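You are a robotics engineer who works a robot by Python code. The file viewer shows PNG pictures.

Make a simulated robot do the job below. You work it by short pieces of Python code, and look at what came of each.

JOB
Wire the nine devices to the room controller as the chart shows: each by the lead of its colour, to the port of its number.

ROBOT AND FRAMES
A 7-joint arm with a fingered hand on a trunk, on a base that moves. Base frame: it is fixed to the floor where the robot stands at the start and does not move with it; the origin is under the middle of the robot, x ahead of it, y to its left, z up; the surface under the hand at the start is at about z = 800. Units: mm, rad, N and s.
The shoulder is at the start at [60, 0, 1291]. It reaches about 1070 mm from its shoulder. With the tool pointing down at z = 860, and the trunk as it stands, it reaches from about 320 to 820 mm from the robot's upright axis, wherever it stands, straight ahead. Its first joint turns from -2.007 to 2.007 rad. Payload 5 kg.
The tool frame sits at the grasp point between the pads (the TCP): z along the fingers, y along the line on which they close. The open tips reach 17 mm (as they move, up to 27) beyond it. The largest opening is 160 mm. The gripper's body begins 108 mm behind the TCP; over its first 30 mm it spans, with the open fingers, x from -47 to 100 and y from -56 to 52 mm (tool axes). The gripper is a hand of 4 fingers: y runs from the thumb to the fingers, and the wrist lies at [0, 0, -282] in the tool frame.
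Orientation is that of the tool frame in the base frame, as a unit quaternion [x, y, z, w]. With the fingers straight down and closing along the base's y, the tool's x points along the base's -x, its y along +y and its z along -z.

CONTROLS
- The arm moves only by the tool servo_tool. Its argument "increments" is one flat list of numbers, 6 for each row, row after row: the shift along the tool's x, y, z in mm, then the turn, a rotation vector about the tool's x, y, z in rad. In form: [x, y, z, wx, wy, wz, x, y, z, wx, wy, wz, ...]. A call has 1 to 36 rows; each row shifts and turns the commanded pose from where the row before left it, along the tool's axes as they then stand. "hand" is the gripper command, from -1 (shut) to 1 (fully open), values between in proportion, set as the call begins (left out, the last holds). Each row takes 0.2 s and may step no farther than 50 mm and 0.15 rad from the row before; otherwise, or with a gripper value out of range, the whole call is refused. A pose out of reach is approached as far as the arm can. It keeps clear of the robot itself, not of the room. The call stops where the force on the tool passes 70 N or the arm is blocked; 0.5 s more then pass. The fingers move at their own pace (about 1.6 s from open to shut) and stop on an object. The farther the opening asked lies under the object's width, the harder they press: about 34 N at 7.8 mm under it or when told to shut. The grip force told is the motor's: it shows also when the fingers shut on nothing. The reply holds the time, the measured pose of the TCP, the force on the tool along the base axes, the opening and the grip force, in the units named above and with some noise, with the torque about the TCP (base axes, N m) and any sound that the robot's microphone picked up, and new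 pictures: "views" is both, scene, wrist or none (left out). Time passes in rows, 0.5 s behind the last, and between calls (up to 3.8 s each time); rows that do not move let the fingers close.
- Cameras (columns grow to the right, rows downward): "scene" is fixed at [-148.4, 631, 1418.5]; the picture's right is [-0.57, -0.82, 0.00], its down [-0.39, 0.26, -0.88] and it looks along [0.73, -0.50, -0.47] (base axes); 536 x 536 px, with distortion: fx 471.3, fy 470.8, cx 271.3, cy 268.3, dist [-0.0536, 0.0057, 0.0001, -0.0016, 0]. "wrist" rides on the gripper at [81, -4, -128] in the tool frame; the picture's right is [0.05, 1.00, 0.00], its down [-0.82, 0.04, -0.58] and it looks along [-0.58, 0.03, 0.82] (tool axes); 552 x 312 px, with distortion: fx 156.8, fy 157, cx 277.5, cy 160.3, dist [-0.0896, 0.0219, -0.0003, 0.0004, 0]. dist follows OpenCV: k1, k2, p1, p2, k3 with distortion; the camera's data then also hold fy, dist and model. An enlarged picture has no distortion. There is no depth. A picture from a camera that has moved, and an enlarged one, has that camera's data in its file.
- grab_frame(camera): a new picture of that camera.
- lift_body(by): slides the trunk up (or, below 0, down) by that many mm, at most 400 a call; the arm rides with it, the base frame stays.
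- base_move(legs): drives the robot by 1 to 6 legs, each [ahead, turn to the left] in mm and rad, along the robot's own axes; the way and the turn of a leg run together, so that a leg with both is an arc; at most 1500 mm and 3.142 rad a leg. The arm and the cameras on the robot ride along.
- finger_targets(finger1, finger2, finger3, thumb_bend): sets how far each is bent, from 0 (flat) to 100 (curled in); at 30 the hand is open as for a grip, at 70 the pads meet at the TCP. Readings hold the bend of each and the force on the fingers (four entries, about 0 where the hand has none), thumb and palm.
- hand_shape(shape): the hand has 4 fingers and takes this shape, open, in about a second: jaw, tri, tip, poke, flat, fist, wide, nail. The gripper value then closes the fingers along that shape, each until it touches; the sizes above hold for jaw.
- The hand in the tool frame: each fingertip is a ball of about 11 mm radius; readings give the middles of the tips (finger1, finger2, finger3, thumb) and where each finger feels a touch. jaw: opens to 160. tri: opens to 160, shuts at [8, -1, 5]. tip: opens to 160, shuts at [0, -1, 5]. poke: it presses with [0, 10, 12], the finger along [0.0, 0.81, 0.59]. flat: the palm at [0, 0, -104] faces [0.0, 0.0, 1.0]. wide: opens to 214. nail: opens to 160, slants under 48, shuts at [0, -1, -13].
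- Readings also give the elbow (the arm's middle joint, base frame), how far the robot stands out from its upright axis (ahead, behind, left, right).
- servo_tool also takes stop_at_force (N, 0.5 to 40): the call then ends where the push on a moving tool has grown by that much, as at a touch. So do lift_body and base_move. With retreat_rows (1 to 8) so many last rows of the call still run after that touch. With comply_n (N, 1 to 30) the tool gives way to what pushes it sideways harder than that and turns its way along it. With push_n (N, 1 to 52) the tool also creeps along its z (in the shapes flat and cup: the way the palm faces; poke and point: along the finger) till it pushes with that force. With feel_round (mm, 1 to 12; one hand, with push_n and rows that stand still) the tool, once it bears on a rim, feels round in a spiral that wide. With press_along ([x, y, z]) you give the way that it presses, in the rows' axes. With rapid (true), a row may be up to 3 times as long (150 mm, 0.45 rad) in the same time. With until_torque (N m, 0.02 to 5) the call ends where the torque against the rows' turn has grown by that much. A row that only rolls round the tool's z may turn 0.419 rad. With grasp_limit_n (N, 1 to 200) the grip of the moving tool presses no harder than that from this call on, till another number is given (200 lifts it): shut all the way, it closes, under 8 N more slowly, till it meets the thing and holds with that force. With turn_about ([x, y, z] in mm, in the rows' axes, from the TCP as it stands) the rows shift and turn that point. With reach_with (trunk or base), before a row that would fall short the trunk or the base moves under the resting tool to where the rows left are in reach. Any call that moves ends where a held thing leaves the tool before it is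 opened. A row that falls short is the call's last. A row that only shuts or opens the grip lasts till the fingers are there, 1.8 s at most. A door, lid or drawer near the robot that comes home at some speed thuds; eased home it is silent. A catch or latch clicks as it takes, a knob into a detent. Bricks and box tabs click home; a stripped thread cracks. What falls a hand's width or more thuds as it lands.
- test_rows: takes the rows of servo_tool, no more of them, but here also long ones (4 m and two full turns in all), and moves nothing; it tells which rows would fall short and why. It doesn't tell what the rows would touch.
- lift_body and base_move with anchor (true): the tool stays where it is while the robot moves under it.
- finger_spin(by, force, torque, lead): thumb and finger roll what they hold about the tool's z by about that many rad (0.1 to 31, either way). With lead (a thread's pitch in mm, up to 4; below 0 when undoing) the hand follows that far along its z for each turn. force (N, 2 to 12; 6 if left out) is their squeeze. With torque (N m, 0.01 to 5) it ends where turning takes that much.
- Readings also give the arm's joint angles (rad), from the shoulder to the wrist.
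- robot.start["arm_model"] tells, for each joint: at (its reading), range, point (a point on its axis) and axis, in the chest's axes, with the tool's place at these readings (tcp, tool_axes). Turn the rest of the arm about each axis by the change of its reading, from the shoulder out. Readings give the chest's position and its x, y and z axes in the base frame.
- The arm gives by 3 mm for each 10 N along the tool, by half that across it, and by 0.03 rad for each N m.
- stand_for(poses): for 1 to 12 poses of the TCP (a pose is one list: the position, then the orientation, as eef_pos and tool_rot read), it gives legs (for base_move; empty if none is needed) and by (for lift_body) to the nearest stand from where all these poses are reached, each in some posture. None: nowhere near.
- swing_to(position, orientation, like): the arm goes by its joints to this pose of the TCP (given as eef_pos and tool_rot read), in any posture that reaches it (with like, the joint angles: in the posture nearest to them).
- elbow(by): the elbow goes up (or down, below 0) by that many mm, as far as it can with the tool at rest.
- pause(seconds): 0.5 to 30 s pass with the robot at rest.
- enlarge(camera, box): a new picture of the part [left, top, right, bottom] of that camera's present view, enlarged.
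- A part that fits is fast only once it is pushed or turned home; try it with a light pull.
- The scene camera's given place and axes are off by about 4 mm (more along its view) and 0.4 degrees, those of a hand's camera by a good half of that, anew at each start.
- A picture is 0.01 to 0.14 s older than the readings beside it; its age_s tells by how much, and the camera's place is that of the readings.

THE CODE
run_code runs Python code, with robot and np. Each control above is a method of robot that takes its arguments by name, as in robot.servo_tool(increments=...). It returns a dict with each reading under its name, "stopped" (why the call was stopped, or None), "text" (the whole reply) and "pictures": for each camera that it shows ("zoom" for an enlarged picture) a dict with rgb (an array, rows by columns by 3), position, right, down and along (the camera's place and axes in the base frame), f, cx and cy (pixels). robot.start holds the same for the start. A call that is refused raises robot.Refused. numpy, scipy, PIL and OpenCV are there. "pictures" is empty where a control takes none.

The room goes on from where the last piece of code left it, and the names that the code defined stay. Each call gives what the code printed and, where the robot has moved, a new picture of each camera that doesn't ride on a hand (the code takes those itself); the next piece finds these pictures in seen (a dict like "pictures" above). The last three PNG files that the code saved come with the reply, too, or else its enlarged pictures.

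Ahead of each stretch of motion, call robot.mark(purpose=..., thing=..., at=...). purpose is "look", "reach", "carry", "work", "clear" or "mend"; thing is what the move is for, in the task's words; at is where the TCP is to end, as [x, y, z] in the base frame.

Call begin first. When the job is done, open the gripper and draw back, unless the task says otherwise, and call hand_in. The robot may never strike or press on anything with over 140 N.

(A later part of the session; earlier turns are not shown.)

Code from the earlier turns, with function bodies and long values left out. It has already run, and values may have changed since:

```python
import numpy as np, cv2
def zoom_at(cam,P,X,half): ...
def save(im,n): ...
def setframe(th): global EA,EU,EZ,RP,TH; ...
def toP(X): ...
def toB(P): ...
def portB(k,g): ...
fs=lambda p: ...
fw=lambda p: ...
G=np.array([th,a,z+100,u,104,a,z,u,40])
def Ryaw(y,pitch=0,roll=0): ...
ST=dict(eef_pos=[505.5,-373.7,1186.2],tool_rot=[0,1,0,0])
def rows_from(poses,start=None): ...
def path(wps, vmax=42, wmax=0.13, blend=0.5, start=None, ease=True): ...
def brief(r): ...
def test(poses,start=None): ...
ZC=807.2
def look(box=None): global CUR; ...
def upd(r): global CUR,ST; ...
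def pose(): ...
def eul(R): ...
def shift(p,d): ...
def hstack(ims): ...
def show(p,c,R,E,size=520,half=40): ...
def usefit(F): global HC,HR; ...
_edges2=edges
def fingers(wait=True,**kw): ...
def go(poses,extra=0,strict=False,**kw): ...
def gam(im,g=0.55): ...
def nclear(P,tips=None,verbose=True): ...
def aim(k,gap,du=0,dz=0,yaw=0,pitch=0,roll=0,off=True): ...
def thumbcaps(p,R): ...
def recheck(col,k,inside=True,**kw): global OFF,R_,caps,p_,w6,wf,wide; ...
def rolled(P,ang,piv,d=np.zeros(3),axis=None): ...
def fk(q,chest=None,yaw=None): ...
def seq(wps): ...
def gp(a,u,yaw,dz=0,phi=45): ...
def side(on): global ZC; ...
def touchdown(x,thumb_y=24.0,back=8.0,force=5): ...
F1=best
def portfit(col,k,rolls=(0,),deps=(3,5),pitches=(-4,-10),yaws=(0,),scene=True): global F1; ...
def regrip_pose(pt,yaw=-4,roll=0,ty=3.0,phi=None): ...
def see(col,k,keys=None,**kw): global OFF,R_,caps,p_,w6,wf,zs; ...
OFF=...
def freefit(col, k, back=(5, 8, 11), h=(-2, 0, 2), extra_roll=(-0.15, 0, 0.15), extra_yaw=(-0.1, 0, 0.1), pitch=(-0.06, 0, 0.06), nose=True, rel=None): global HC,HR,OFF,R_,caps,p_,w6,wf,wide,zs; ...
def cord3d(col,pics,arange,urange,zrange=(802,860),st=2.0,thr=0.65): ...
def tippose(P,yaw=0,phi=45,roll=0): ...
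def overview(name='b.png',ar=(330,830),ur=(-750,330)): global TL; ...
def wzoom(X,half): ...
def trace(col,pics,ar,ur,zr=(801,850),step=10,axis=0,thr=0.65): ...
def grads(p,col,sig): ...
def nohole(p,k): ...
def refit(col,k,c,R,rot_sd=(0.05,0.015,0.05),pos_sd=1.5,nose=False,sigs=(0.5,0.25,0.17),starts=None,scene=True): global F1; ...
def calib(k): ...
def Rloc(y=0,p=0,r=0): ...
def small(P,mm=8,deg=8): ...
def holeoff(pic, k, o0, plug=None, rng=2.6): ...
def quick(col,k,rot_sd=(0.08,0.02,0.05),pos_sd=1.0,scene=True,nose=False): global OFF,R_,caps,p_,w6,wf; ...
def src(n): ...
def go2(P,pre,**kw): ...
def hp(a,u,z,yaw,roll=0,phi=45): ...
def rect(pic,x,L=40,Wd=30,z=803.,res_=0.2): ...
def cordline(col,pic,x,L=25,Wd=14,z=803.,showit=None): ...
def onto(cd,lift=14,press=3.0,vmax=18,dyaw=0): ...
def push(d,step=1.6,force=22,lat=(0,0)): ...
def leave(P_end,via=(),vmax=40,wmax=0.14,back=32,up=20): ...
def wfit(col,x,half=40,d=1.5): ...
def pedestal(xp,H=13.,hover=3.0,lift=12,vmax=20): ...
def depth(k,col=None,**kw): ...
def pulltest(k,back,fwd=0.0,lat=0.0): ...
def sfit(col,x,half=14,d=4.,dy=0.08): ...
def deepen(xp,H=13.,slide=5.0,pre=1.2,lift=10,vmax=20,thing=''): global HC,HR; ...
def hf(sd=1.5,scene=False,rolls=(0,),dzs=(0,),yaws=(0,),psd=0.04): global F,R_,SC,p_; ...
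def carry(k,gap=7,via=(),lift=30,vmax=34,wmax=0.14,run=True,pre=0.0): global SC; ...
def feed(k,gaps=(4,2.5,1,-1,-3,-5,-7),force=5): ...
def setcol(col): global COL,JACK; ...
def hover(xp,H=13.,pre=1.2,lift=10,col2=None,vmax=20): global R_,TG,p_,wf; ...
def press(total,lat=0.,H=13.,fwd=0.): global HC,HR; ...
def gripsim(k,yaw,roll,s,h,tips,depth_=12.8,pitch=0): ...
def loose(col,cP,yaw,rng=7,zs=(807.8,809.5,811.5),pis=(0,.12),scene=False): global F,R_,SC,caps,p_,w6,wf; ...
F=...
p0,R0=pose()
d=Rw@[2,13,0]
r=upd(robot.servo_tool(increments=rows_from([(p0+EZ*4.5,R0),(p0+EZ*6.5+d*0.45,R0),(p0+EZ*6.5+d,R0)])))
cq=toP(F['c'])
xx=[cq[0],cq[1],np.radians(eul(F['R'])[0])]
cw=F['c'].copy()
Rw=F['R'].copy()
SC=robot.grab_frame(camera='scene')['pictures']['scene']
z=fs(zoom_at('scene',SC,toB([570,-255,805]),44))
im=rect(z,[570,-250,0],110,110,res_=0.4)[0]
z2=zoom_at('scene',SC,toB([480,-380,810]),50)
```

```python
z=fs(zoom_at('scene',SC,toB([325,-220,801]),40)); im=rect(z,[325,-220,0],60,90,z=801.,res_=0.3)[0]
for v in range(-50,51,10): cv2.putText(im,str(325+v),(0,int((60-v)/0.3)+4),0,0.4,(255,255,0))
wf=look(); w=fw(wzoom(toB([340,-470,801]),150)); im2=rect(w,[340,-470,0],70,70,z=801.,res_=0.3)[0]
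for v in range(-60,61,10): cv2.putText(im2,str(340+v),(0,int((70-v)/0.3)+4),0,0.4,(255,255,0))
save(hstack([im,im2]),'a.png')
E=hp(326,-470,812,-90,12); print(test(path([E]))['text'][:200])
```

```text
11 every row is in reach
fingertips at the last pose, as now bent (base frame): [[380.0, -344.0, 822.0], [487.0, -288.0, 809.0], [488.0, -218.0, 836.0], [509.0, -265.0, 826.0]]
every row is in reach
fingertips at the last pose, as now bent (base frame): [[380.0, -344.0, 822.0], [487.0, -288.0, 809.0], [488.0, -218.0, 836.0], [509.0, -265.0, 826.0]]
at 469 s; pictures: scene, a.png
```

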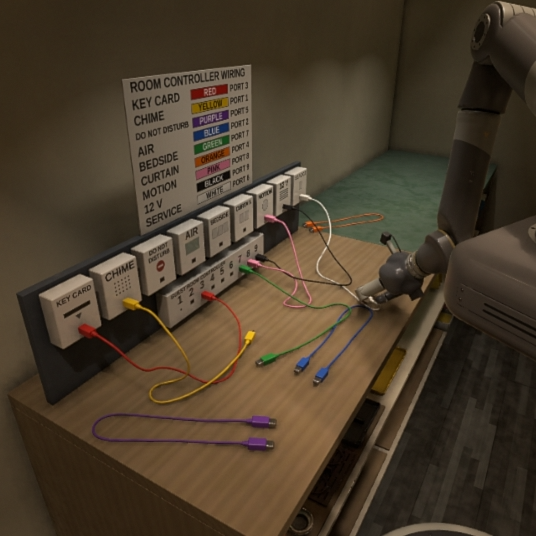

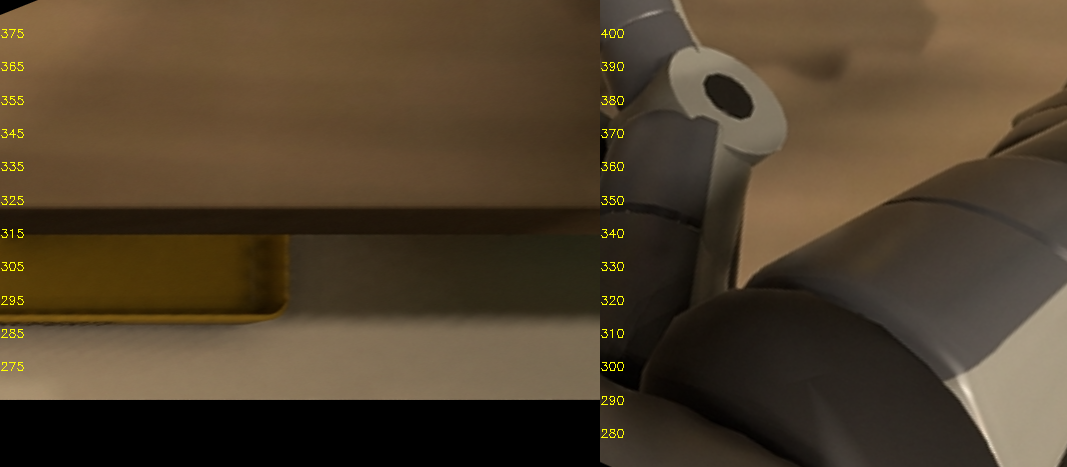

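```python
robot.mark(purpose='mend',thing='white plug',at=[float(v) for v in cw])
r=fingers(finger2=62,thumb_bend=63,wait=False)
x=loose('white',[437.7,-363.3,810],np.radians(-21),rng=4,zs=(810,),pis=(0,))
```

```text
t 469.6 stop None P [ 433.9  -370.39  824.43] F [ 0.51 -0.79  0.3 ] w 141.9 g 0.0 bend [1.0, 62.0, 100.0, 63.0] ff [0.0, 0.0, 0.0, 0.0, 0.0, 0.0]
  tips [[30.0, 125.9, -16.0], [-0.7, 26.0, 6.8], [-30.1, -24.7, -51.8], [-0.1, -26.1, 5.3]] q [0.625, 1.143, 0.145, 2.213, -0.077, -1.077, 1.543] elb [ 234.6  -347.55 1412.  ] ch [-0.4, -0.8, 1287.8]
   {'mean force': [-0.37, -0.07, -0.11], 'stops so far': '1, the hardest at 76 N'}
plug [ 438.1  -368.09  810.76] ypr [-25.25   0.81  15.39] off [0. 0. 0.] [187] [1.05]
tips in plug frame: finger [  2.04 -26.4   16.75] thumb [ 0.11 23.83  2.93]
at 470 s; pictures: scene, a.png, b.png
```

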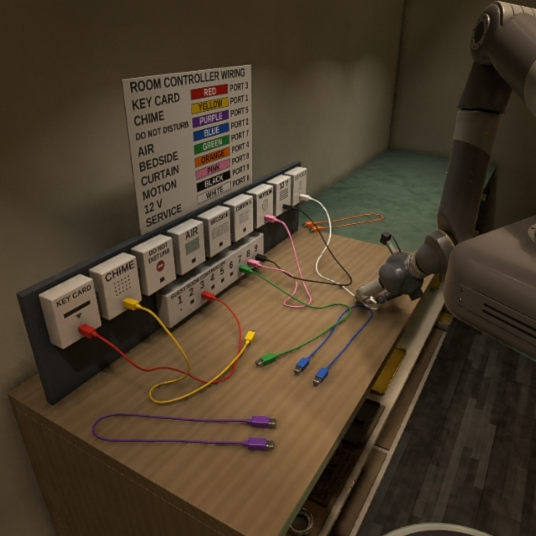

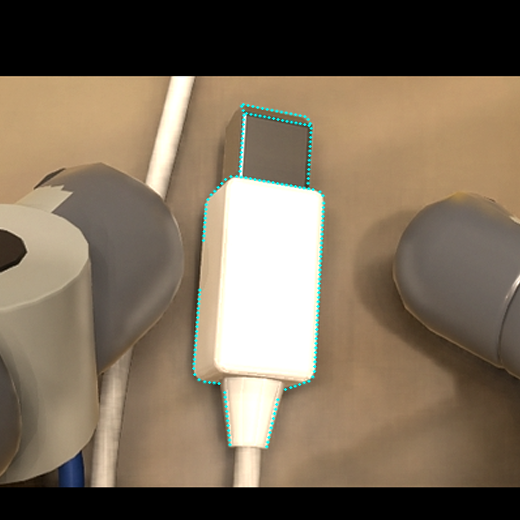

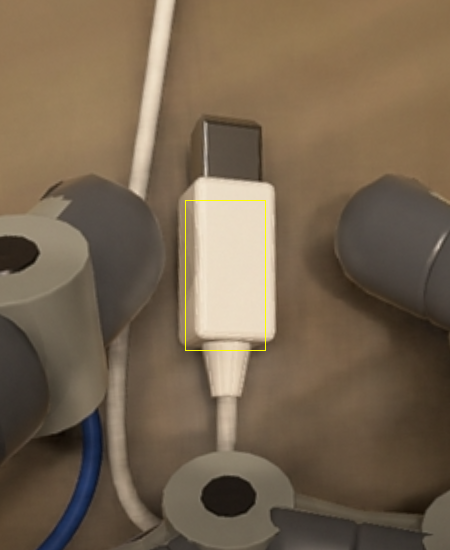

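```python
touchdown(x,thumb_y=29,back=1.5,force=4); p_,R_=pose(); c=toB([x[0],x[1],ZC]); tt=[((p_+R_@ST['fingertips'][i]-c)@Ryaw(x[2])) for i in(1,3)]; print(tt)
if tt[1][2]<8.8:
    r=fingers(finger2=69,thumb_bend=69,wait=False); p_,R_=pose(); HC=(c+EZ*1.2-p_)@R_; HR=R_.T@Ryaw(x[2],0,0.15); hf(rolls=(-.15,0,.15),dzs=(-1,1),yaws=(0,.1))
else: wf=look(); save(wzoom(c,60)['rgb'],'a.png')
```

```text
t 471.8 stop stopped in row 7: the force on the tool changed by as much as was asked; the commanded pose now lies on the row's line, as far along as the tool got P [ 435.8 -362.2  819.3] F [-0.37 -1.26  2.7 ] w 141.6 g 1.5 bend [1.0, 62.0, 100.0, 64.0] ff [0.0, 0.1, 0.1, 0.0, 2.8, 0.0]
  tips [[30.0, 125.9, -16.0], [-0.7, 26.0, 6.8], [-30.1, -24.7, -51.8], [-0.1, -26.1, 5.3]] q [0.63, 1.162, 0.162, 2.213, -0.052, -1.086, 1.555] elb [ 236.54 -348.58 1407.3 ] ch [-0.6, -0.8, 1287.8]
   {'touch': [None, None, None, [-8.3, -29.9, 20.4]], "joints allow a turn about the tool's z of": [3.316, -4.189], 'stops so far': '1, the hardest at 76 N', 'stopped in row 7': "the force on the tool changed by as much as was asked; the commanded pose now lies on the row's line, as far along as the tool got"}
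[array([ -0.41, -21.67,   6.17]), array([-0.8 , 30.44,  7.7 ])]
t 473.1 stop None P [ 434.72 -361.47  819.38] F [-1.03  0.15  4.4 ] w 132.1 g 12.4 bend [1.0, 66.0, 100.0, 69.0] ff [0.0, 9.7, 0.0, 0.1, 14.3, 0.0]
  tips [[30.0, 125.9, -16.0], [0.3, 16.8, 8.5], [-30.1, -24.7, -51.8], [0.0, -16.9, 4.5]] q [0.63, 1.162, 0.162, 2.215, -0.054, -1.086, 1.555] elb [ 236.54 -348.58 1407.3 ] ch [-0.8, -0.8, 1287.8]
   {'mean force': [-0.3, 0.05, 3.81], 'touch': [None, [0.5, 10.0, 7.9], None, [-2.5, -11.0, 11.0]], 'stops so far': '1, the hardest at 76 N'}
plug [ 439.74 -364.36  809.23] ypr [-22.21   1.17   0.72] off [0. 0. 0.] [140] [0.84]
tips in plug frame: finger [ -0.55 -16.3    4.55] thumb [-1.77 17.54  6.7 ]
rel to hand [3.18 1.26 0.74]
at 475 s; pictures: scene, a.png
```

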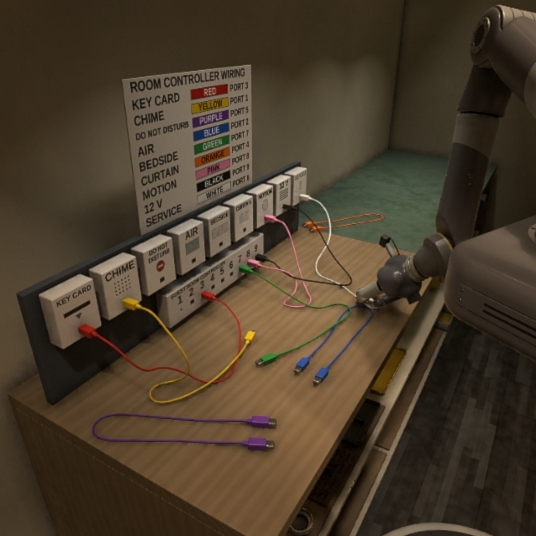

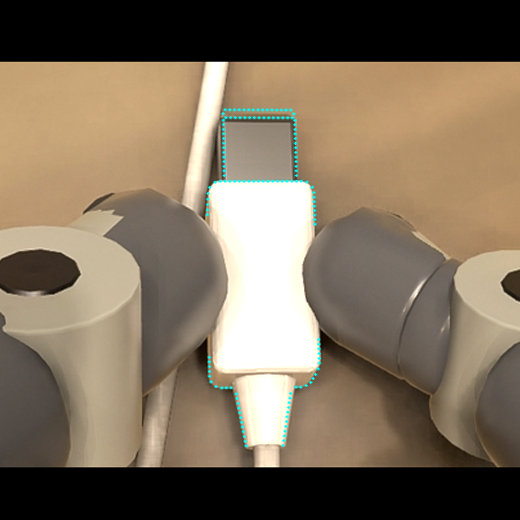

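```python
p0,R0=pose(); Rw=Ryaw(np.radians(-22)); d=Rw@[6,12,0]; pc=p0-EZ*1.2
robot.mark(purpose='mend',thing='white plug',at=[float(v) for v in p0+d])
r=upd(robot.servo_tool(increments=rows_from([(p0+EZ*6,R0),(p0+EZ*9+d*0.5,R0),(p0+EZ*7.5+d,R0)],start=(pc,R0)))); brief(r)
hf(sd=1.5)
cq=toP(F['c']); xx=[cq[0],cq[1],np.radians(eul(F['R'])[0])]; im=rect(fw(wzoom(F['c'],100)),xx,70,50)[0]; cv2.rectangle(im,(210,275),(290,425),(255,255,0),1); save(im,'b.png')
```

```text
t 476.0 stop None P [ 444.09 -354.38  828.54] F [ 0.31 -0.04 -0.3 ] w 133.0 g 8.8 bend [1.0, 66.0, 100.0, 69.0] ff [0.0, 9.3, 0.0, 0.0, 9.2, 0.1]
  tips [[30.0, 125.9, -16.0], [-0.7, 16.2, 7.3], [-30.1, -24.7, -51.8], [0.4, -17.8, 5.8]] q [0.611, 1.138, 0.18, 2.234, -0.014, -1.08, 1.543] elb [ 240.25 -344.69 1414.7 ] ch [-0.3, -0.8, 1287.8]
   {'touch': [None, [0.3, 8.0, 8.2], None, [0.0, -6.8, 5.4]], "joints allow a turn about the tool's z of": [3.142, -4.363], 'stops so far': '1, the hardest at 76 N'}
plug [ 449.39 -356.8   818.42] ypr [-23.54   3.28  -0.44] off [0. 0. 0.] [142] [0.9]
tips in plug frame: finger [ -1.97 -16.27   4.24] thumb [-1.2  17.7   6.39]
rel to hand [ 1.95  3.31 -0.45]
at 476 s; pictures: scene, a.png, b.png
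```

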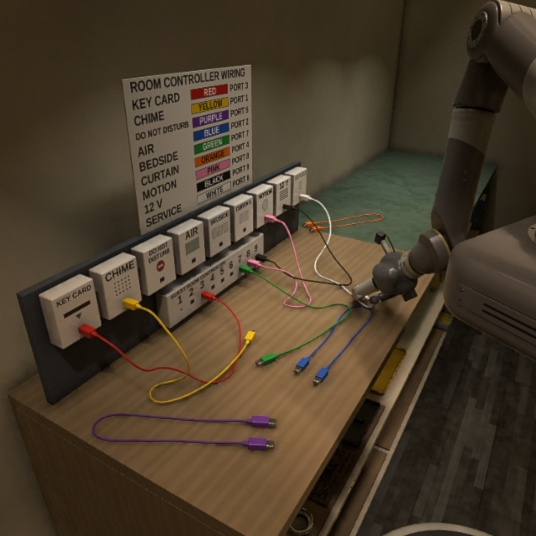

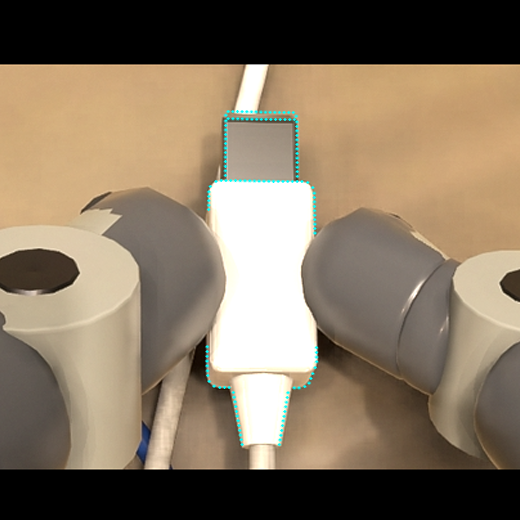

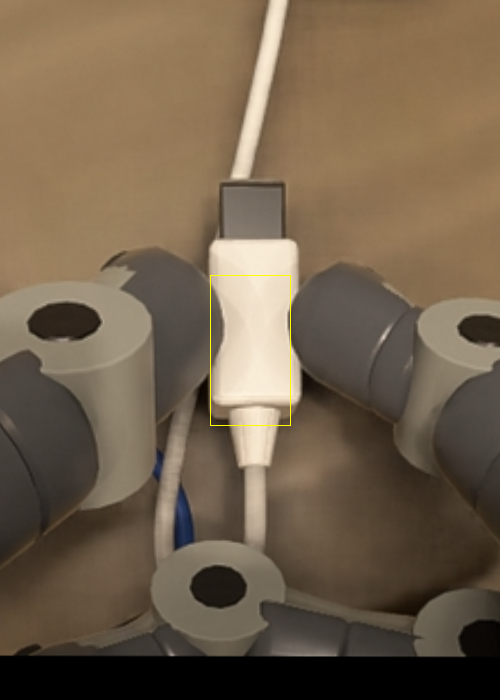

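```python
p0,R0=pose(); Rw=Ryaw(np.radians(-23.5)); d=Rw@[6,10.5,0]; piv=F['c']
r=go([rolled((p0,R0),6,piv,d*0.35,EZ),rolled((p0,R0),12,piv,d*0.75-EZ*0.7,EZ),rolled((p0,R0),16,piv,d-EZ*2,EZ)])
hf(sd=1.5)
cq=toP(F['c']); xx=[cq[0],cq[1],np.radians(eul(F['R'])[0])]; im=rect(fw(wzoom(F['c'],100)),xx,70,50)[0]; cv2.rectangle(im,(210,275),(290,425),(255,255,0),1); save(im,'b.png')
```

```text
t 477.0 stop None P [ 455.07 -348.22  825.66] F [ 0.05 -0.13  0.5 ] w 133.0 g 9.3 bend [1.0, 67.0, 100.0, 69.0] ff [0.0, 9.3, 0.0, 0.0, 9.2, 0.0]
  tips [[30.0, 125.9, -16.0], [-0.7, 16.2, 7.3], [-30.1, -24.7, -51.8], [0.4, -17.8, 5.8]] q [0.651, 1.133, 0.134, 2.149, -0.443, -0.927, 1.564] elb [ 226.01 -351.47 1414.8 ] ch [-0.2, -0.9, 1287.8]
   {'touch': [None, [-0.8, 8.0, 8.3], None, [-0.1, -8.1, 5.8]], "joints allow a turn about the tool's z of": [3.84, -5.061], 'stops so far': '1, the hardest at 76 N'}
plug [ 460.9  -349.01  815.17] ypr [-7.41  5.71  0.6 ] off [0. 0. 0.] [137] [0.93]
tips in plug frame: finger [ -2.24 -16.27   4.8 ] thumb [-1.55 17.74  6.37]
rel to hand [1.96 5.78 0.58]
at 477 s; pictures: scene, a.png, b.png
```

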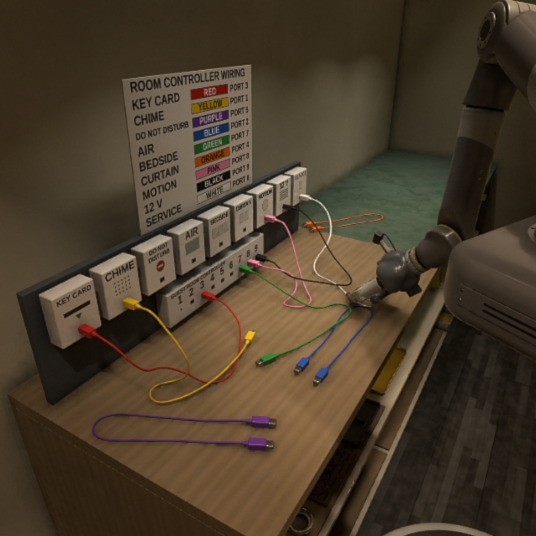

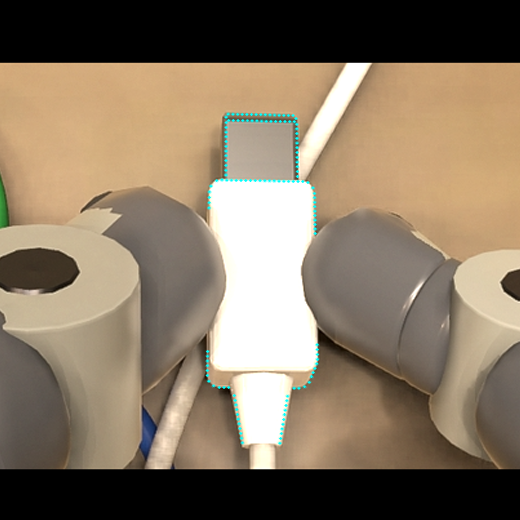

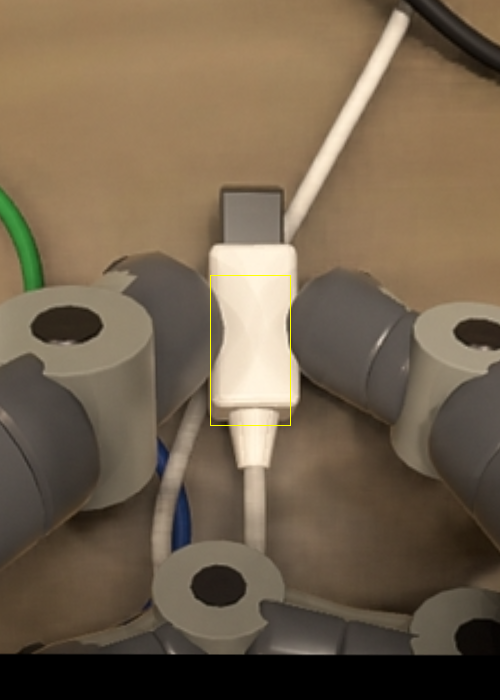

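```python
p0,R0=pose(); Rw=Ryaw(np.radians(-7.4)); d=Rw@[3,4.5,0]
r=go([(p0+d*0.8,R0),(p0+d-EZ*2,R0),(p0+d-EZ*5,R0),(p0+d-EZ*8,R0),(p0+d-EZ*10.5,R0)])
hf(sd=2,dzs=(1,3,5),rolls=(-.1,0,.1),psd=0.1)
```

```text
t 478.4 stop None P [ 458.63 -345.72  819.63] F [-1.17  0.33  9.6 ] w 131.2 g 9.1 bend [1.0, 66.0, 100.0, 69.0] ff [0.0, 6.5, 0.0, 0.0, 12.9, 0.0]
  tips [[30.0, 125.9, -16.0], [-0.2, 17.1, 6.9], [-30.1, -24.7, -51.8], [-0.1, -16.3, 4.4]] q [0.648, 1.155, 0.141, 2.138, -0.428, -0.939, 1.555] elb [ 227.82 -354.2  1409.1 ] ch [0.1, -0.8, 1288.1]
   {'touch': [None, [-0.5, 10.9, 7.1], None, [-3.6, -12.4, 14.4]], "joints allow a turn about the tool's z of": [3.84, -4.887], 'stops so far': '1, the hardest at 76 N'}
plug [ 464.18 -348.75  810.69] ypr [-8.27  7.04 -1.94] off [0. 0. 0.] [139] [0.88]
tips in plug frame: finger [ -2.05 -15.28   3.12] thumb [-3.28 18.06  6.13]
rel to hand [ 1.2   7.46 -2.25]
at 479 s; pictures: scene, a.png
```

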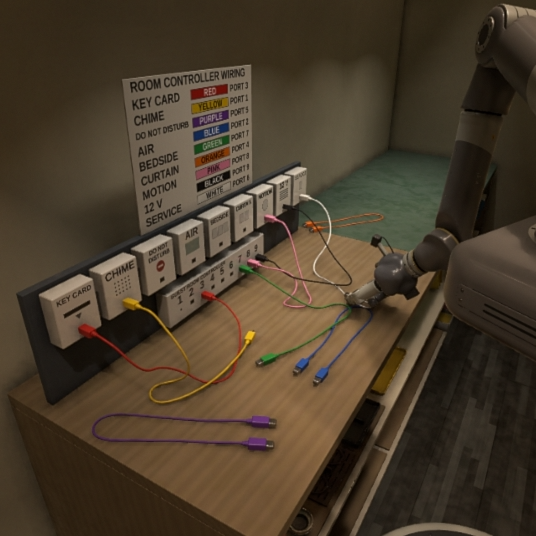

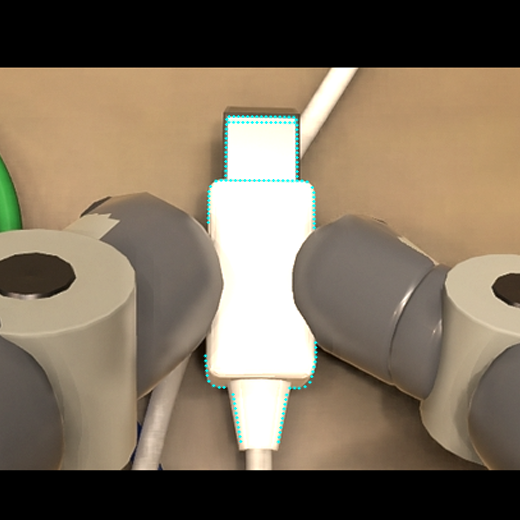

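```python
HR=R_.T@Ryaw(np.radians(-8.3),0,-0.03); HC=(toB([464,-348.7,811.8])-p_)@R_
hf(sd=1.2,psd=0.03,rolls=(-.08,0,.08),scene=False)
SC=robot.grab_frame(camera='scene')['pictures']['scene']; z=fs(zoom_at('scene',SC,F['c']+EA*8,14)); save(z['rgb'],'b.png')
```

```text
plug [ 463.97 -348.59  811.19] ypr [-7.78 -0.15 -0.55] off [0. 0. 0.] [140] [0.9]
tips in plug frame: finger [ -1.48 -15.31   3.22] thumb [-2.17 18.1   5.55]
rel to hand [ 1.73  0.27 -0.86]
at 479 s; pictures: a.png, b.png
```

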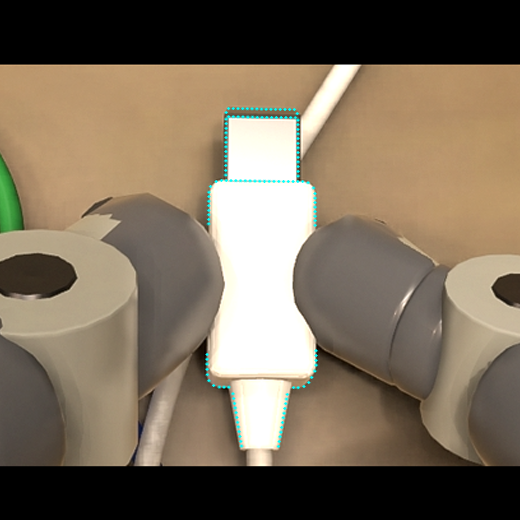

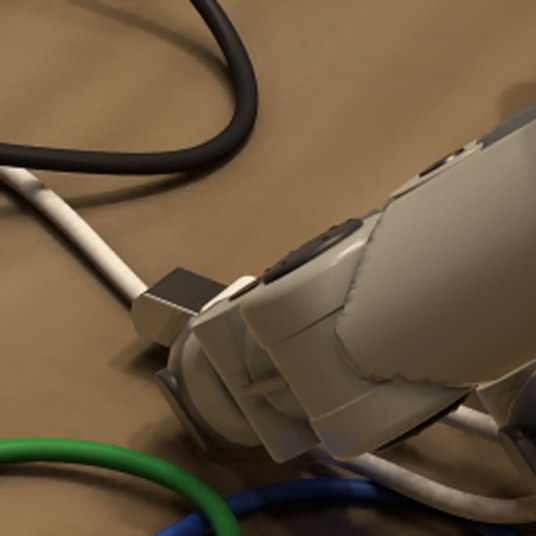

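```python
r=fingers(finger2=90,thumb_bend=78,wait=False); HR=HR@Rloc(0.15,0,0.12); hf(rolls=(-.08,.08),yaws=(-.1,.1),dzs=(0,1.5),psd=0.06)
```

```text
t 479.9 stop None P [ 459.99 -341.95  818.77] F [0.07 2.73 6.5 ] w 125.7 g 23.2 bend [1.0, 65.0, 100.0, 69.0] ff [0.0, 26.9, 0.0, 0.0, 19.4, 0.0]
  tips [[30.0, 125.9, -16.0], [0.3, 19.2, 7.9], [-30.1, -24.7, -51.8], [-0.1, -11.1, 1.4]] q [0.644, 1.157, 0.141, 2.138, -0.419, -0.942, 1.548] elb [ 229.28 -351.79 1407.3 ] ch [0.2, -0.5, 1288.0]
   {'mean force': [-0.84, 1.28, 8.39], 'touch': [None, [-2.7, 16.0, 10.4], None, [-0.1, -1.5, 4.4]], 'stops so far': '1, the hardest at 76 N'}
plug [ 463.09 -347.85  812.04] ypr [ 2.16 -0.97  8.88] off [0. 0. 0.] [135] [0.94]
tips in plug frame: finger [ -0.99 -13.58   3.54] thumb [ 0.35 17.38  3.04]
rel to hand [11.58 -0.54  8.92]
at 480 s; pictures: scene, a.png
```

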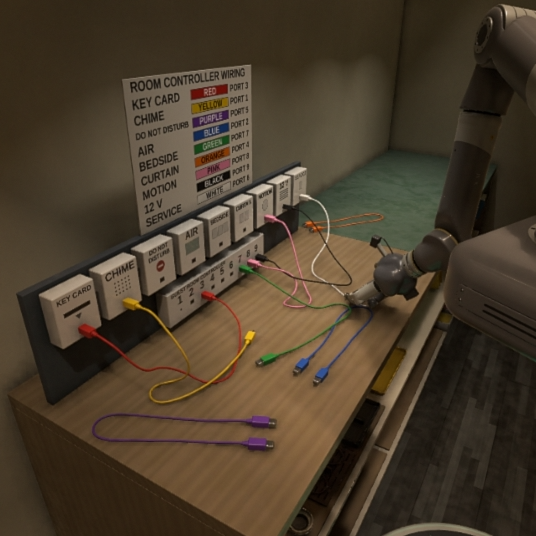

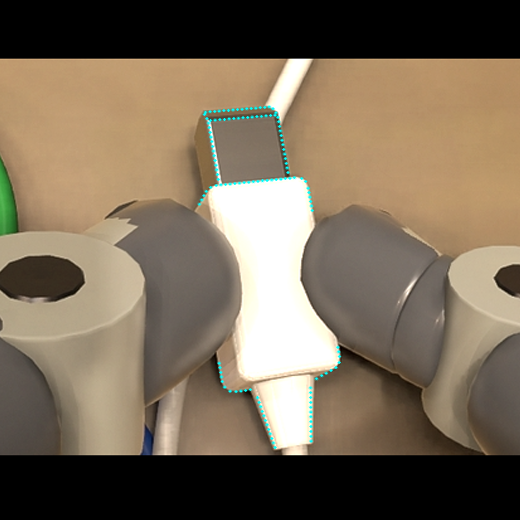

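```python
for dep in(4,7,9,12.8): print(dep,nclear(aim('p6',-dep)))
r=carry('p6',gap=9,via=[(500,-275,868,0.4)],lift=26,vmax=30,pre=3.0)
recheck('white','p6',inside=False,starts=[np.r_[0,0,0,a,b,c] for a in(-.05,.05) for b in(-.06,.06) for c in(0,.06)],scene=False)
save(gam(zoom_at('scene',SC,toB([600,-330,830]),70)['rgb'],0.8),'b.png')
```

```text
4 {'p7': (4.2, 'flink')}
7 {'p7': (3.5, 'flink')}
9 {'p7': (3.2, 'flink')}
12.8 {'p7': (3.0, 'flink')}
{'table': (15.1, 'f2tip', 0), 'ctrl': (23.2, 'thtip', 12)}
13 every row is in reach
fingertips at the last pose, as now bent (base frame): [[789.0, -16.0, 898.0], [762.0, 79.0, 844.0], [689.0, 111.0, 857.0], [750.0, 109.0, 844.0]]
{'p7': (2.9, 'fdip')}
t 483.3 stop None P [ 720.52 -232.89  847.48] F [ 0.55 -0.48 -1.2 ] w 124.1 g 16.4 bend [1.0, 64.0, 100.0, 69.0] ff [0.1, 16.5, 0.0, 0.0, 16.7, 0.1]
  tips [[30.0, 125.9, -16.0], [0.3, 21.9, 7.9], [-30.1, -24.7, -51.8], [-0.4, -9.6, 1.2]] q [0.007, 1.152, 0.202, 1.773, 0.382, -0.693, 1.22] elb [ 391.52 -182.36 1411.2 ] ch [-0.1, 1.1, 1290.0]
   {'touch': [None, [0.3, 16.4, 6.2], None, [-0.9, 0.5, 4.5]], "joints allow a turn about the tool's z of": [2.967, -4.014], 'stops so far': '1, the hardest at 76 N'}
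holes [('p4', np.float64(1.01)), ('p5', np.float64(0.99)), ('p6', np.float64(0.97))] off [ 0.99 -0.68  0.04] res [-0.01  0.    0.04  0.02 -0.02 -0.03]
predicted [-10.95  -2.73  -4.25] [0.02 0.62 0.23]
ypr [ 2.78 -0.08  0.03] [137] [0.84] tip [-11.15  -2.81  -3.54]
tips in plug frame: finger [ -2.02 -14.71   3.55] thumb [ 0.75 17.38  2.88]
at 484 s; pictures: scene, a.png, b.png
```

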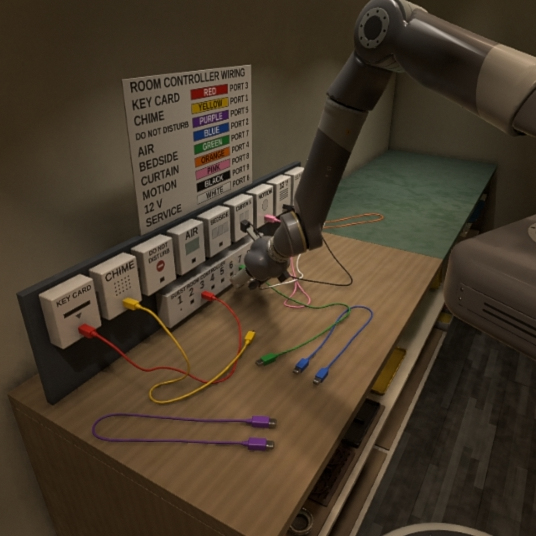

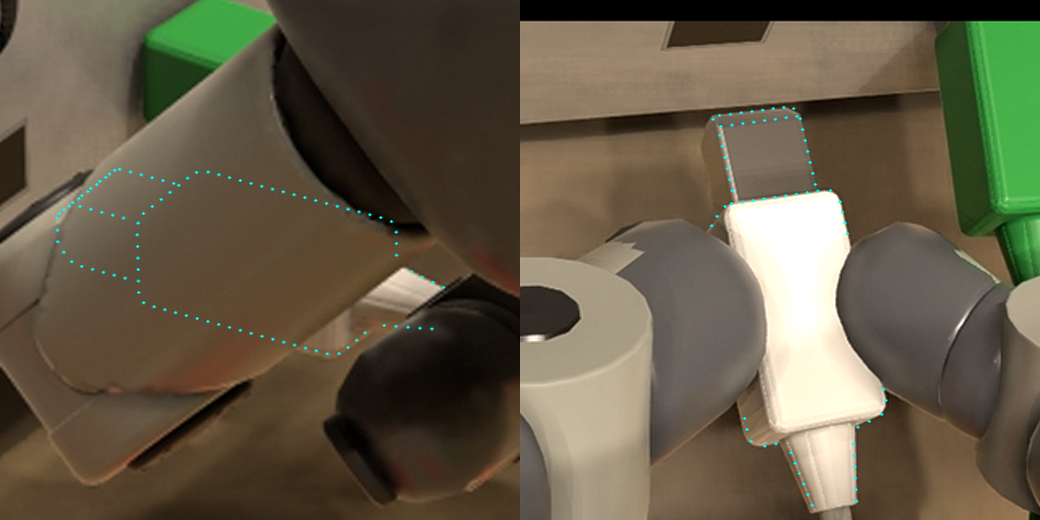

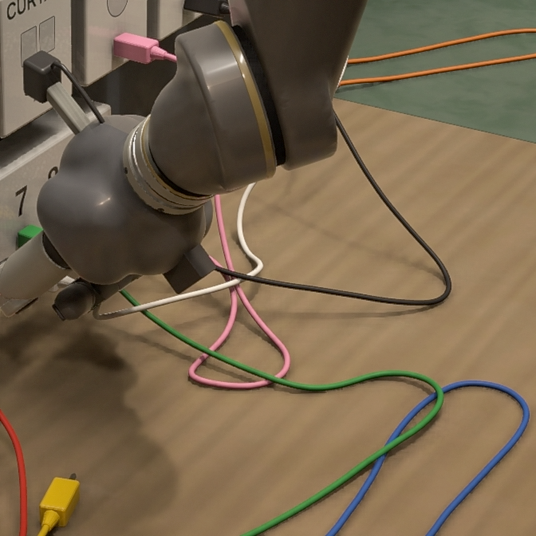

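```python
usefit(F1); print(nclear(aim('p6',-12.8)))
robot.mark(purpose='work',thing='white plug into port 6',at=[float(v) for v in aim('p6',-12.8)[0]])
r=go(small([aim('p6',10,du=0.5,dz=0.5),aim('p6',6),aim('p6',2.5)]),extra=1)
d=quick('white','p6',scene=False)
```

```text
{'p7': (3.3, 'flink')}
t 484.7 stop None P [ 729.81 -228.5   853.4 ] F [-0.66 -0.46  0.  ] w 124.1 g 16.7 bend [1.0, 64.0, 100.0, 69.0] ff [0.0, 16.6, 0.1, 0.0, 16.6, 0.0]
  tips [[30.0, 125.9, -16.0], [0.3, 21.9, 7.9], [-30.1, -24.7, -51.8], [-0.4, -9.6, 1.2]] q [-0.044, 1.145, 0.185, 1.751, 0.476, -0.681, 1.206] elb [ 396.1  -164.18 1414.1 ] ch [-0.1, 0.9, 1290.0]
   {'touch': [None, [0.1, 15.5, 6.9], None, [-0.7, -0.1, 3.8]], "joints allow a turn about the tool's z of": [2.967, -4.189], 'stops so far': '1, the hardest at 76 N'}
hole edges 22.1 off [ 1.32  0.43 -0.16]
ypr [ 0.27 -0.12 -1.3 ] [135] [0.73] tip [-1.79  0.98  1.86]
tips in plug frame: finger [ -2.1  -14.54   3.57] thumb [ 0.7  17.55  3.62]
at 485 s; pictures: scene, a.png, h.png
```

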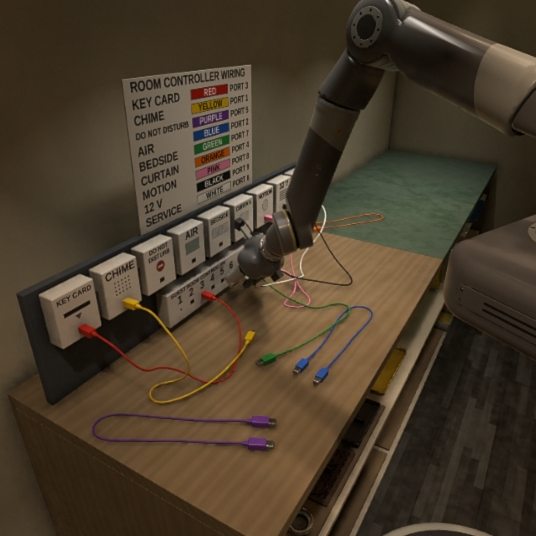

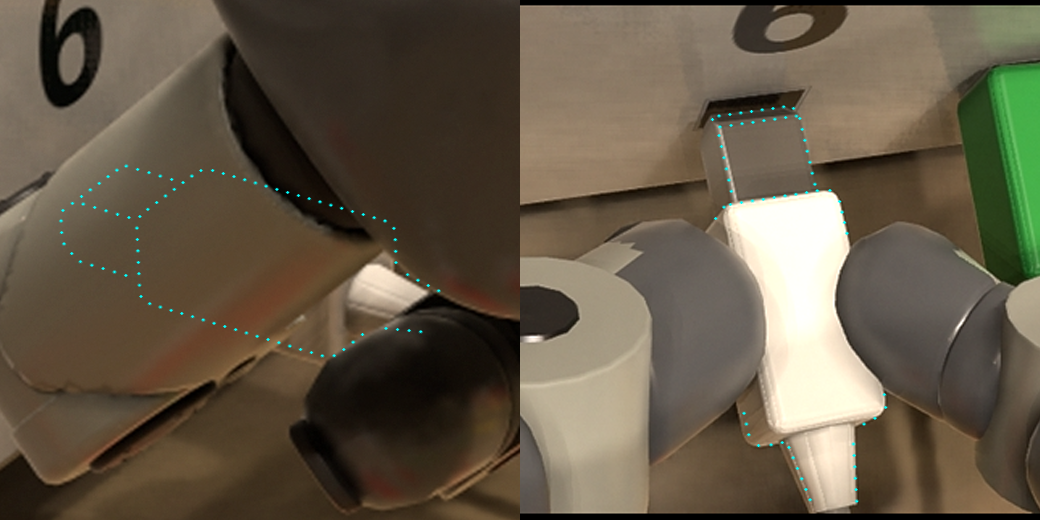

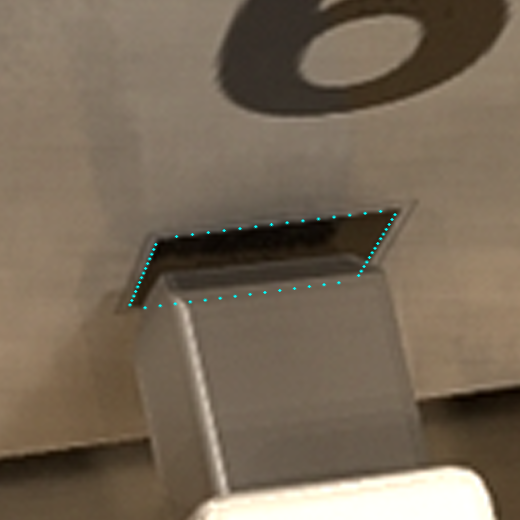

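```python
p0,R0=pose(); L=-EU*0.8-EZ*1.8
r=go([(p0+L+EA*0.3,R0)]+[(p0+L+EA*d,R0) for d in(1.5,3,5,7,9.5)],stop_at_force=6)
d=depth('p6',deps=(3,5,7))
```

```text
t 486.9 stop stopped in row 6: the force on the tool changed by as much as was asked; the commanded pose now lies on the row's line, as far along as the tool got P [ 735.01 -231.36  850.31] F [-2.1  -0.23 -0.1 ] w 123.4 g 16.8 bend [1.0, 64.0, 100.0, 70.0] ff [0.0, 16.8, 0.1, 0.0, 16.8, 0.0]
  tips [[30.0, 125.9, -16.0], [0.3, 21.9, 7.9], [-30.1, -24.7, -51.8], [-0.5, -7.7, 0.9]] q [-0.047, 1.154, 0.182, 1.733, 0.482, -0.672, 1.199] elb [ 397.27 -160.75 1411.  ] ch [-0.4, 0.9, 1290.0]
   {'touch': [None, [0.2, 17.7, 6.7], None, [0.2, 0.6, 4.1]], "joints allow a turn about the tool's z of": [2.967, -4.189], 'stops so far': '1, the hardest at 76 N', 'stopped in row 6': "the force on the tool changed by as much as was asked; the commanded pose now lies on the row's line, as far along as the tool got"}
holes [('p4', np.float64(0.97)), ('p5', np.float64(0.97))] off [0.85 2.05 0.1 ] res [-0.   -0.04 -0.    0.04]
ypr [ 0.86 -1.54 -2.01] tip [ 2.62 -0.54 -0.07] [1.01] [96]
tips in plug frame: finger [ -1.83 -14.     3.26] thumb [ 0.53 16.32  3.98]
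at 487 s; pictures: scene, a.png
```

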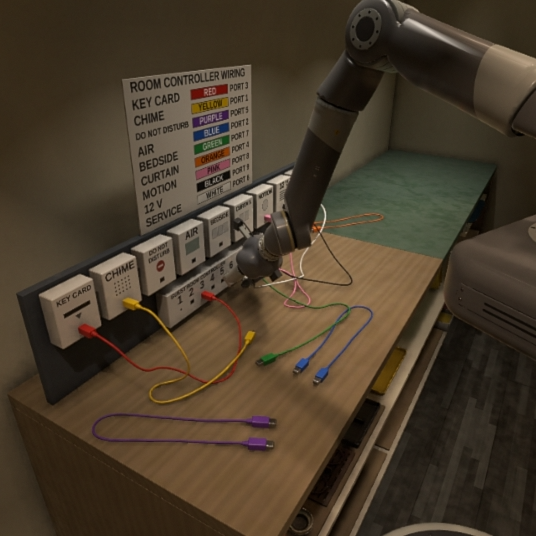

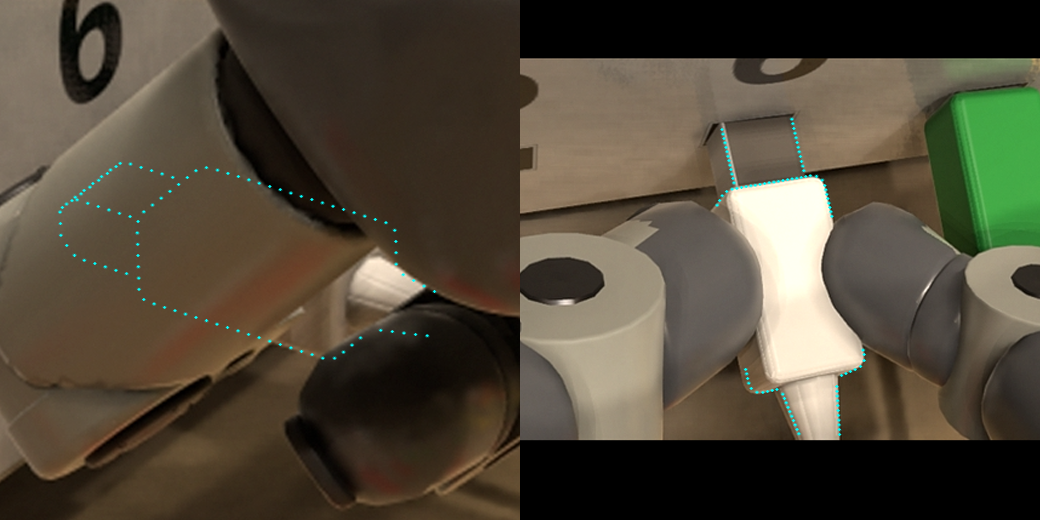

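```python
p0,R0=pose(); piv=F1['c']-OFF
P=[rolled((p0,R0),1.2,piv,EU*0.5),rolled((p0,R0),2.4,piv,EU*0.9+EA*0.8)]+[rolled((p0,R0),2.4,piv,EU*(0.9+d*0.15)+EA*d+EZ*0.3) for d in(2.2,3.6,5,6.4)]
r=go(small(P),stop_at_force=10); d=depth('p6',deps=(3,5,7,9))
```

```text
t 488.5 stop None P [ 736.3  -228.1   851.59] F [-9.58  0.31 -0.1 ] w 122.5 g 16.7 bend [1.0, 63.0, 100.0, 70.0] ff [0.1, 17.2, 0.0, 0.0, 17.1, 0.0]
  tips [[30.0, 125.9, -16.0], [-0.2, 22.9, 8.3], [-30.1, -24.7, -51.8], [0.2, -7.4, -0.4]] q [-0.024, 1.15, 0.202, 1.726, 0.456, -0.635, 1.21] elb [ 395.   -168.63 1409.8 ] ch [-1.0, -1.5, 1288.2]
   {'touch': [None, [-0.2, 18.3, 7.0], None, [-0.4, 2.2, 2.6]], "joints allow a turn about the tool's z of": [2.967, -4.189], 'stops so far': '1, the hardest at 76 N'}
holes [('p4', np.float64(0.99)), ('p5', np.float64(0.97))] off [ 1.06 -0.28 -0.14] res [-0.   -0.07  0.    0.07]
ypr [ 0.94 -0.59 -0.58] tip [ 2.77 -0.52  0.08] [1.03] [95]
tips in plug frame: finger [ -1.07 -13.89   2.6 ] thumb [ 1.49 17.37  5.73]
at 488 s; pictures: scene, a.png
```

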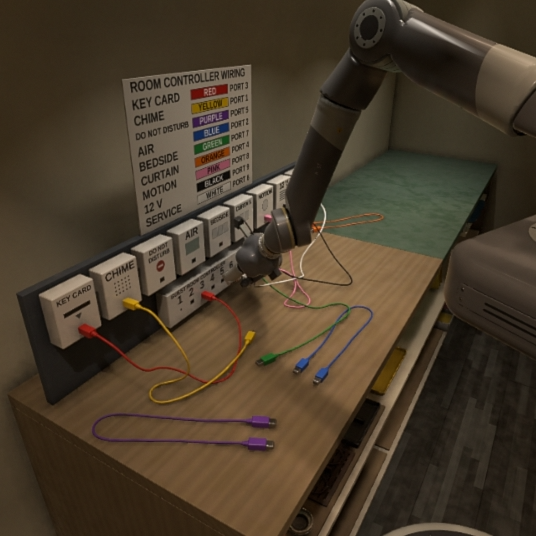

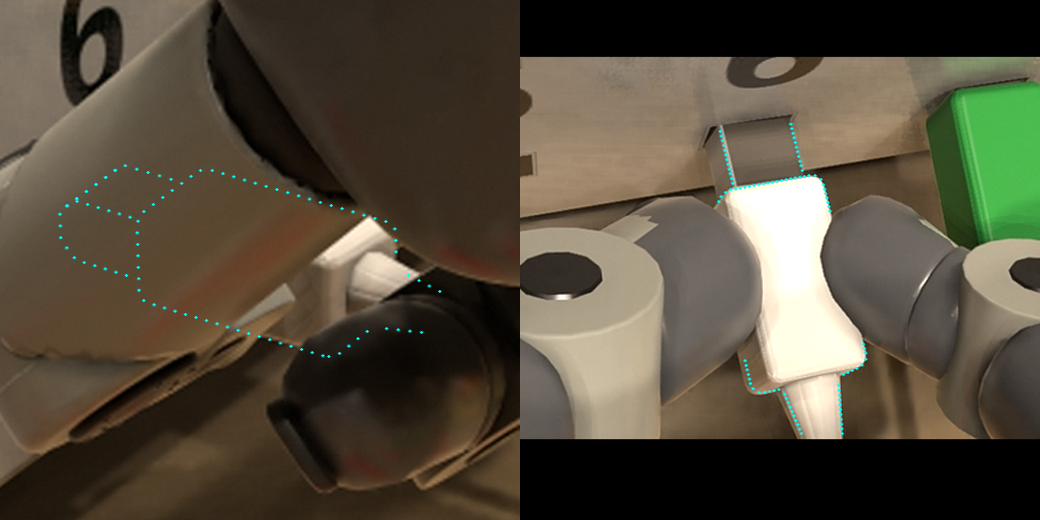

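```python
SC=robot.grab_frame(camera='scene')['pictures']['scene']
zs=fs(zoom_at('scene',SC,portB('p6',G)-EA*34,12)); ims=[]
for pi in(0,4,8):
    Rg=Ryaw(np.radians(0.9),np.radians(pi),0); cg=portB('p6',G)+Rg[:,0]*(2.7-27.8)-EU*0.4
    es=_edges2(zs,cg,Rg,False,[]); ims.append(show(zs,cg-Rg[:,0]*14,Rg,(es[0][::2]+[14,0,0],),half=18))
save(hstack([i[:,60:460] for i in ims]),'a.png')
pic=shift(fw(wzoom(portB('p6',G)-EA*5,22)),OFF); save(gam(pic['rgb'],0.7),'b.png')
```

```text
at 488 s; pictures: a.png, b.png
```

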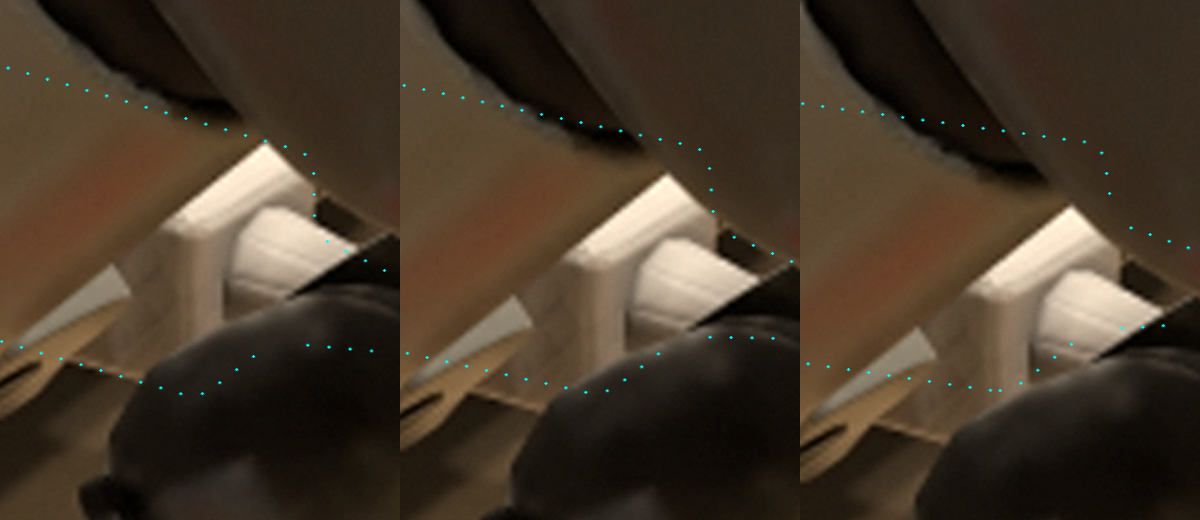

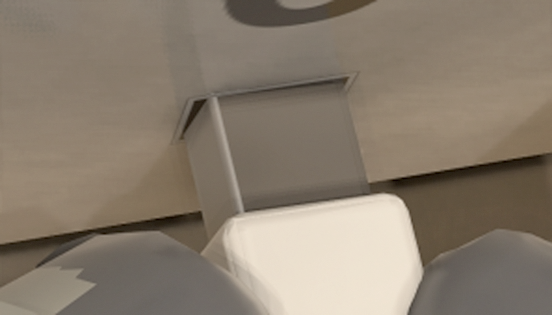

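```python
p0,R0=pose(); piv=F1['c']-OFF
P=[rolled((p0,R0),-0.4,piv,-EA*2.5),rolled((p0,R0),-0.8,piv,-EA*4.6-EZ*0.9),rolled((p0,R0),-0.8,piv,-EA*4.2-EZ*1.2+EU*0.2)]+[rolled((p0,R0),-0.8,piv,EA*d-EZ*1.2+EU*0.3) for d in(-2.6,-1,0.6,2)]
r=go(small(P)); d=depth('p6',deps=(3,5,7,9))
```

```text
t 490.0 stop None P [ 737.1  -227.87  849.1 ] F [-12.99   0.81   2.3 ] w 121.1 g 18.2 bend [1.0, 63.0, 100.0, 71.0] ff [0.1, 17.6, 0.0, 0.1, 19.0, 0.1]
  tips [[30.0, 125.9, -16.0], [-0.2, 23.9, 8.9], [-30.1, -24.7, -51.8], [-0.2, -5.8, -1.2]] q [-0.04, 1.157, 0.194, 1.719, 0.475, -0.644, 1.203] elb [ 395.77 -165.57 1406.8 ] ch [-1.5, -1.5, 1288.2]
   {'touch': [None, [-0.1, 17.4, 7.1], None, [0.1, 2.9, 2.7]], "joints allow a turn about the tool's z of": [2.967, -4.189], 'stops so far': '1, the hardest at 76 N'}
holes [('p4', np.float64(0.96)), ('p5', np.float64(0.95))] off [1.28 0.43 0.83] res [-0.01 -0.04  0.01  0.03]
ypr [ 0.26 -1.16 -0.97] tip [ 2.75 -0.65 -0.11] [1.05] [95]
tips in plug frame: finger [  0.21 -14.31   1.36] thumb [ 1.16 16.81  5.19]
at 490 s; pictures: scene, a.png
```

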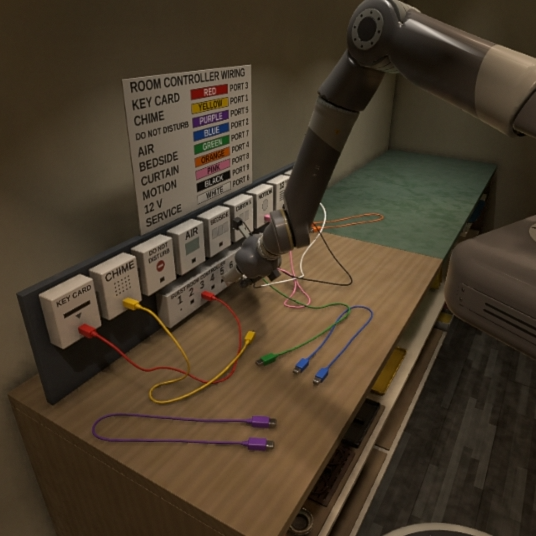

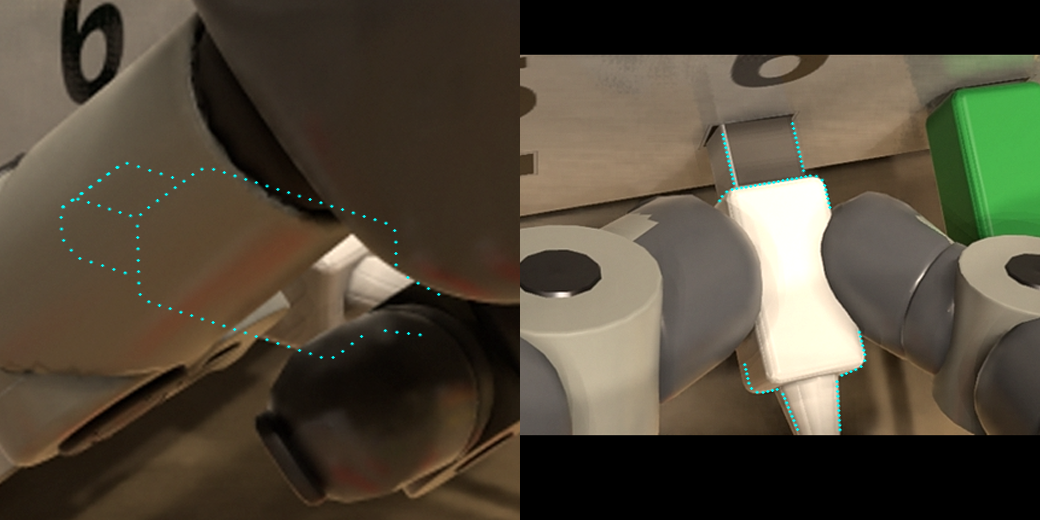

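```python
p0,R0=pose(); r=go([(p0-EA*3.5+EZ*0.5,R0),(p0-EA*6.5+EZ*1.0+EU*0.5,R0),(p0-EA*8+EZ*1.1+EU*0.8,R0)],extra=1)
d=depth('p6',deps=(1,2,3)); pic=shift(fw(wzoom(portB('p6',G)-EA*5,22)),OFF); save(gam(pic['rgb'],0.7),'b.png')
```

```text
t 490.9 stop None P [ 735.64 -227.77  851.22] F [-1.26 -1.51  0.2 ] w 121.3 g 16.4 bend [1.0, 63.0, 100.0, 71.0] ff [0.1, 16.6, 0.1, 0.1, 15.8, 0.1]
  tips [[30.0, 125.9, -16.0], [-0.2, 23.9, 8.9], [-30.1, -24.7, -51.8], [-0.1, -6.7, -0.5]] q [-0.03, 1.154, 0.199, 1.731, 0.464, -0.66, 1.21] elb [ 395.38 -169.92 1411.1 ] ch [-0.4, 0.4, 1288.8]
   {'touch': [None, [-0.2, 18.4, 7.0], None, [-0.5, 2.4, 2.5]], "joints allow a turn about the tool's z of": [2.967, -4.189], 'stops so far': '1, the hardest at 76 N'}
holes [('p4', np.float64(0.98)), ('p5', np.float64(0.96))] off [ 1.59  0.57 -0.52] res [ 0.01 -0.03 -0.01  0.03]
ypr [ 0.02 -0.47  0.01] tip [ 2.35 -0.52 -0.1 ] [1.02] [93]
tips in plug frame: finger [ -0.37 -14.3    2.11] thumb [ 1.03 17.56  4.8 ]
at 491 s; pictures: scene, a.png, b.png
```

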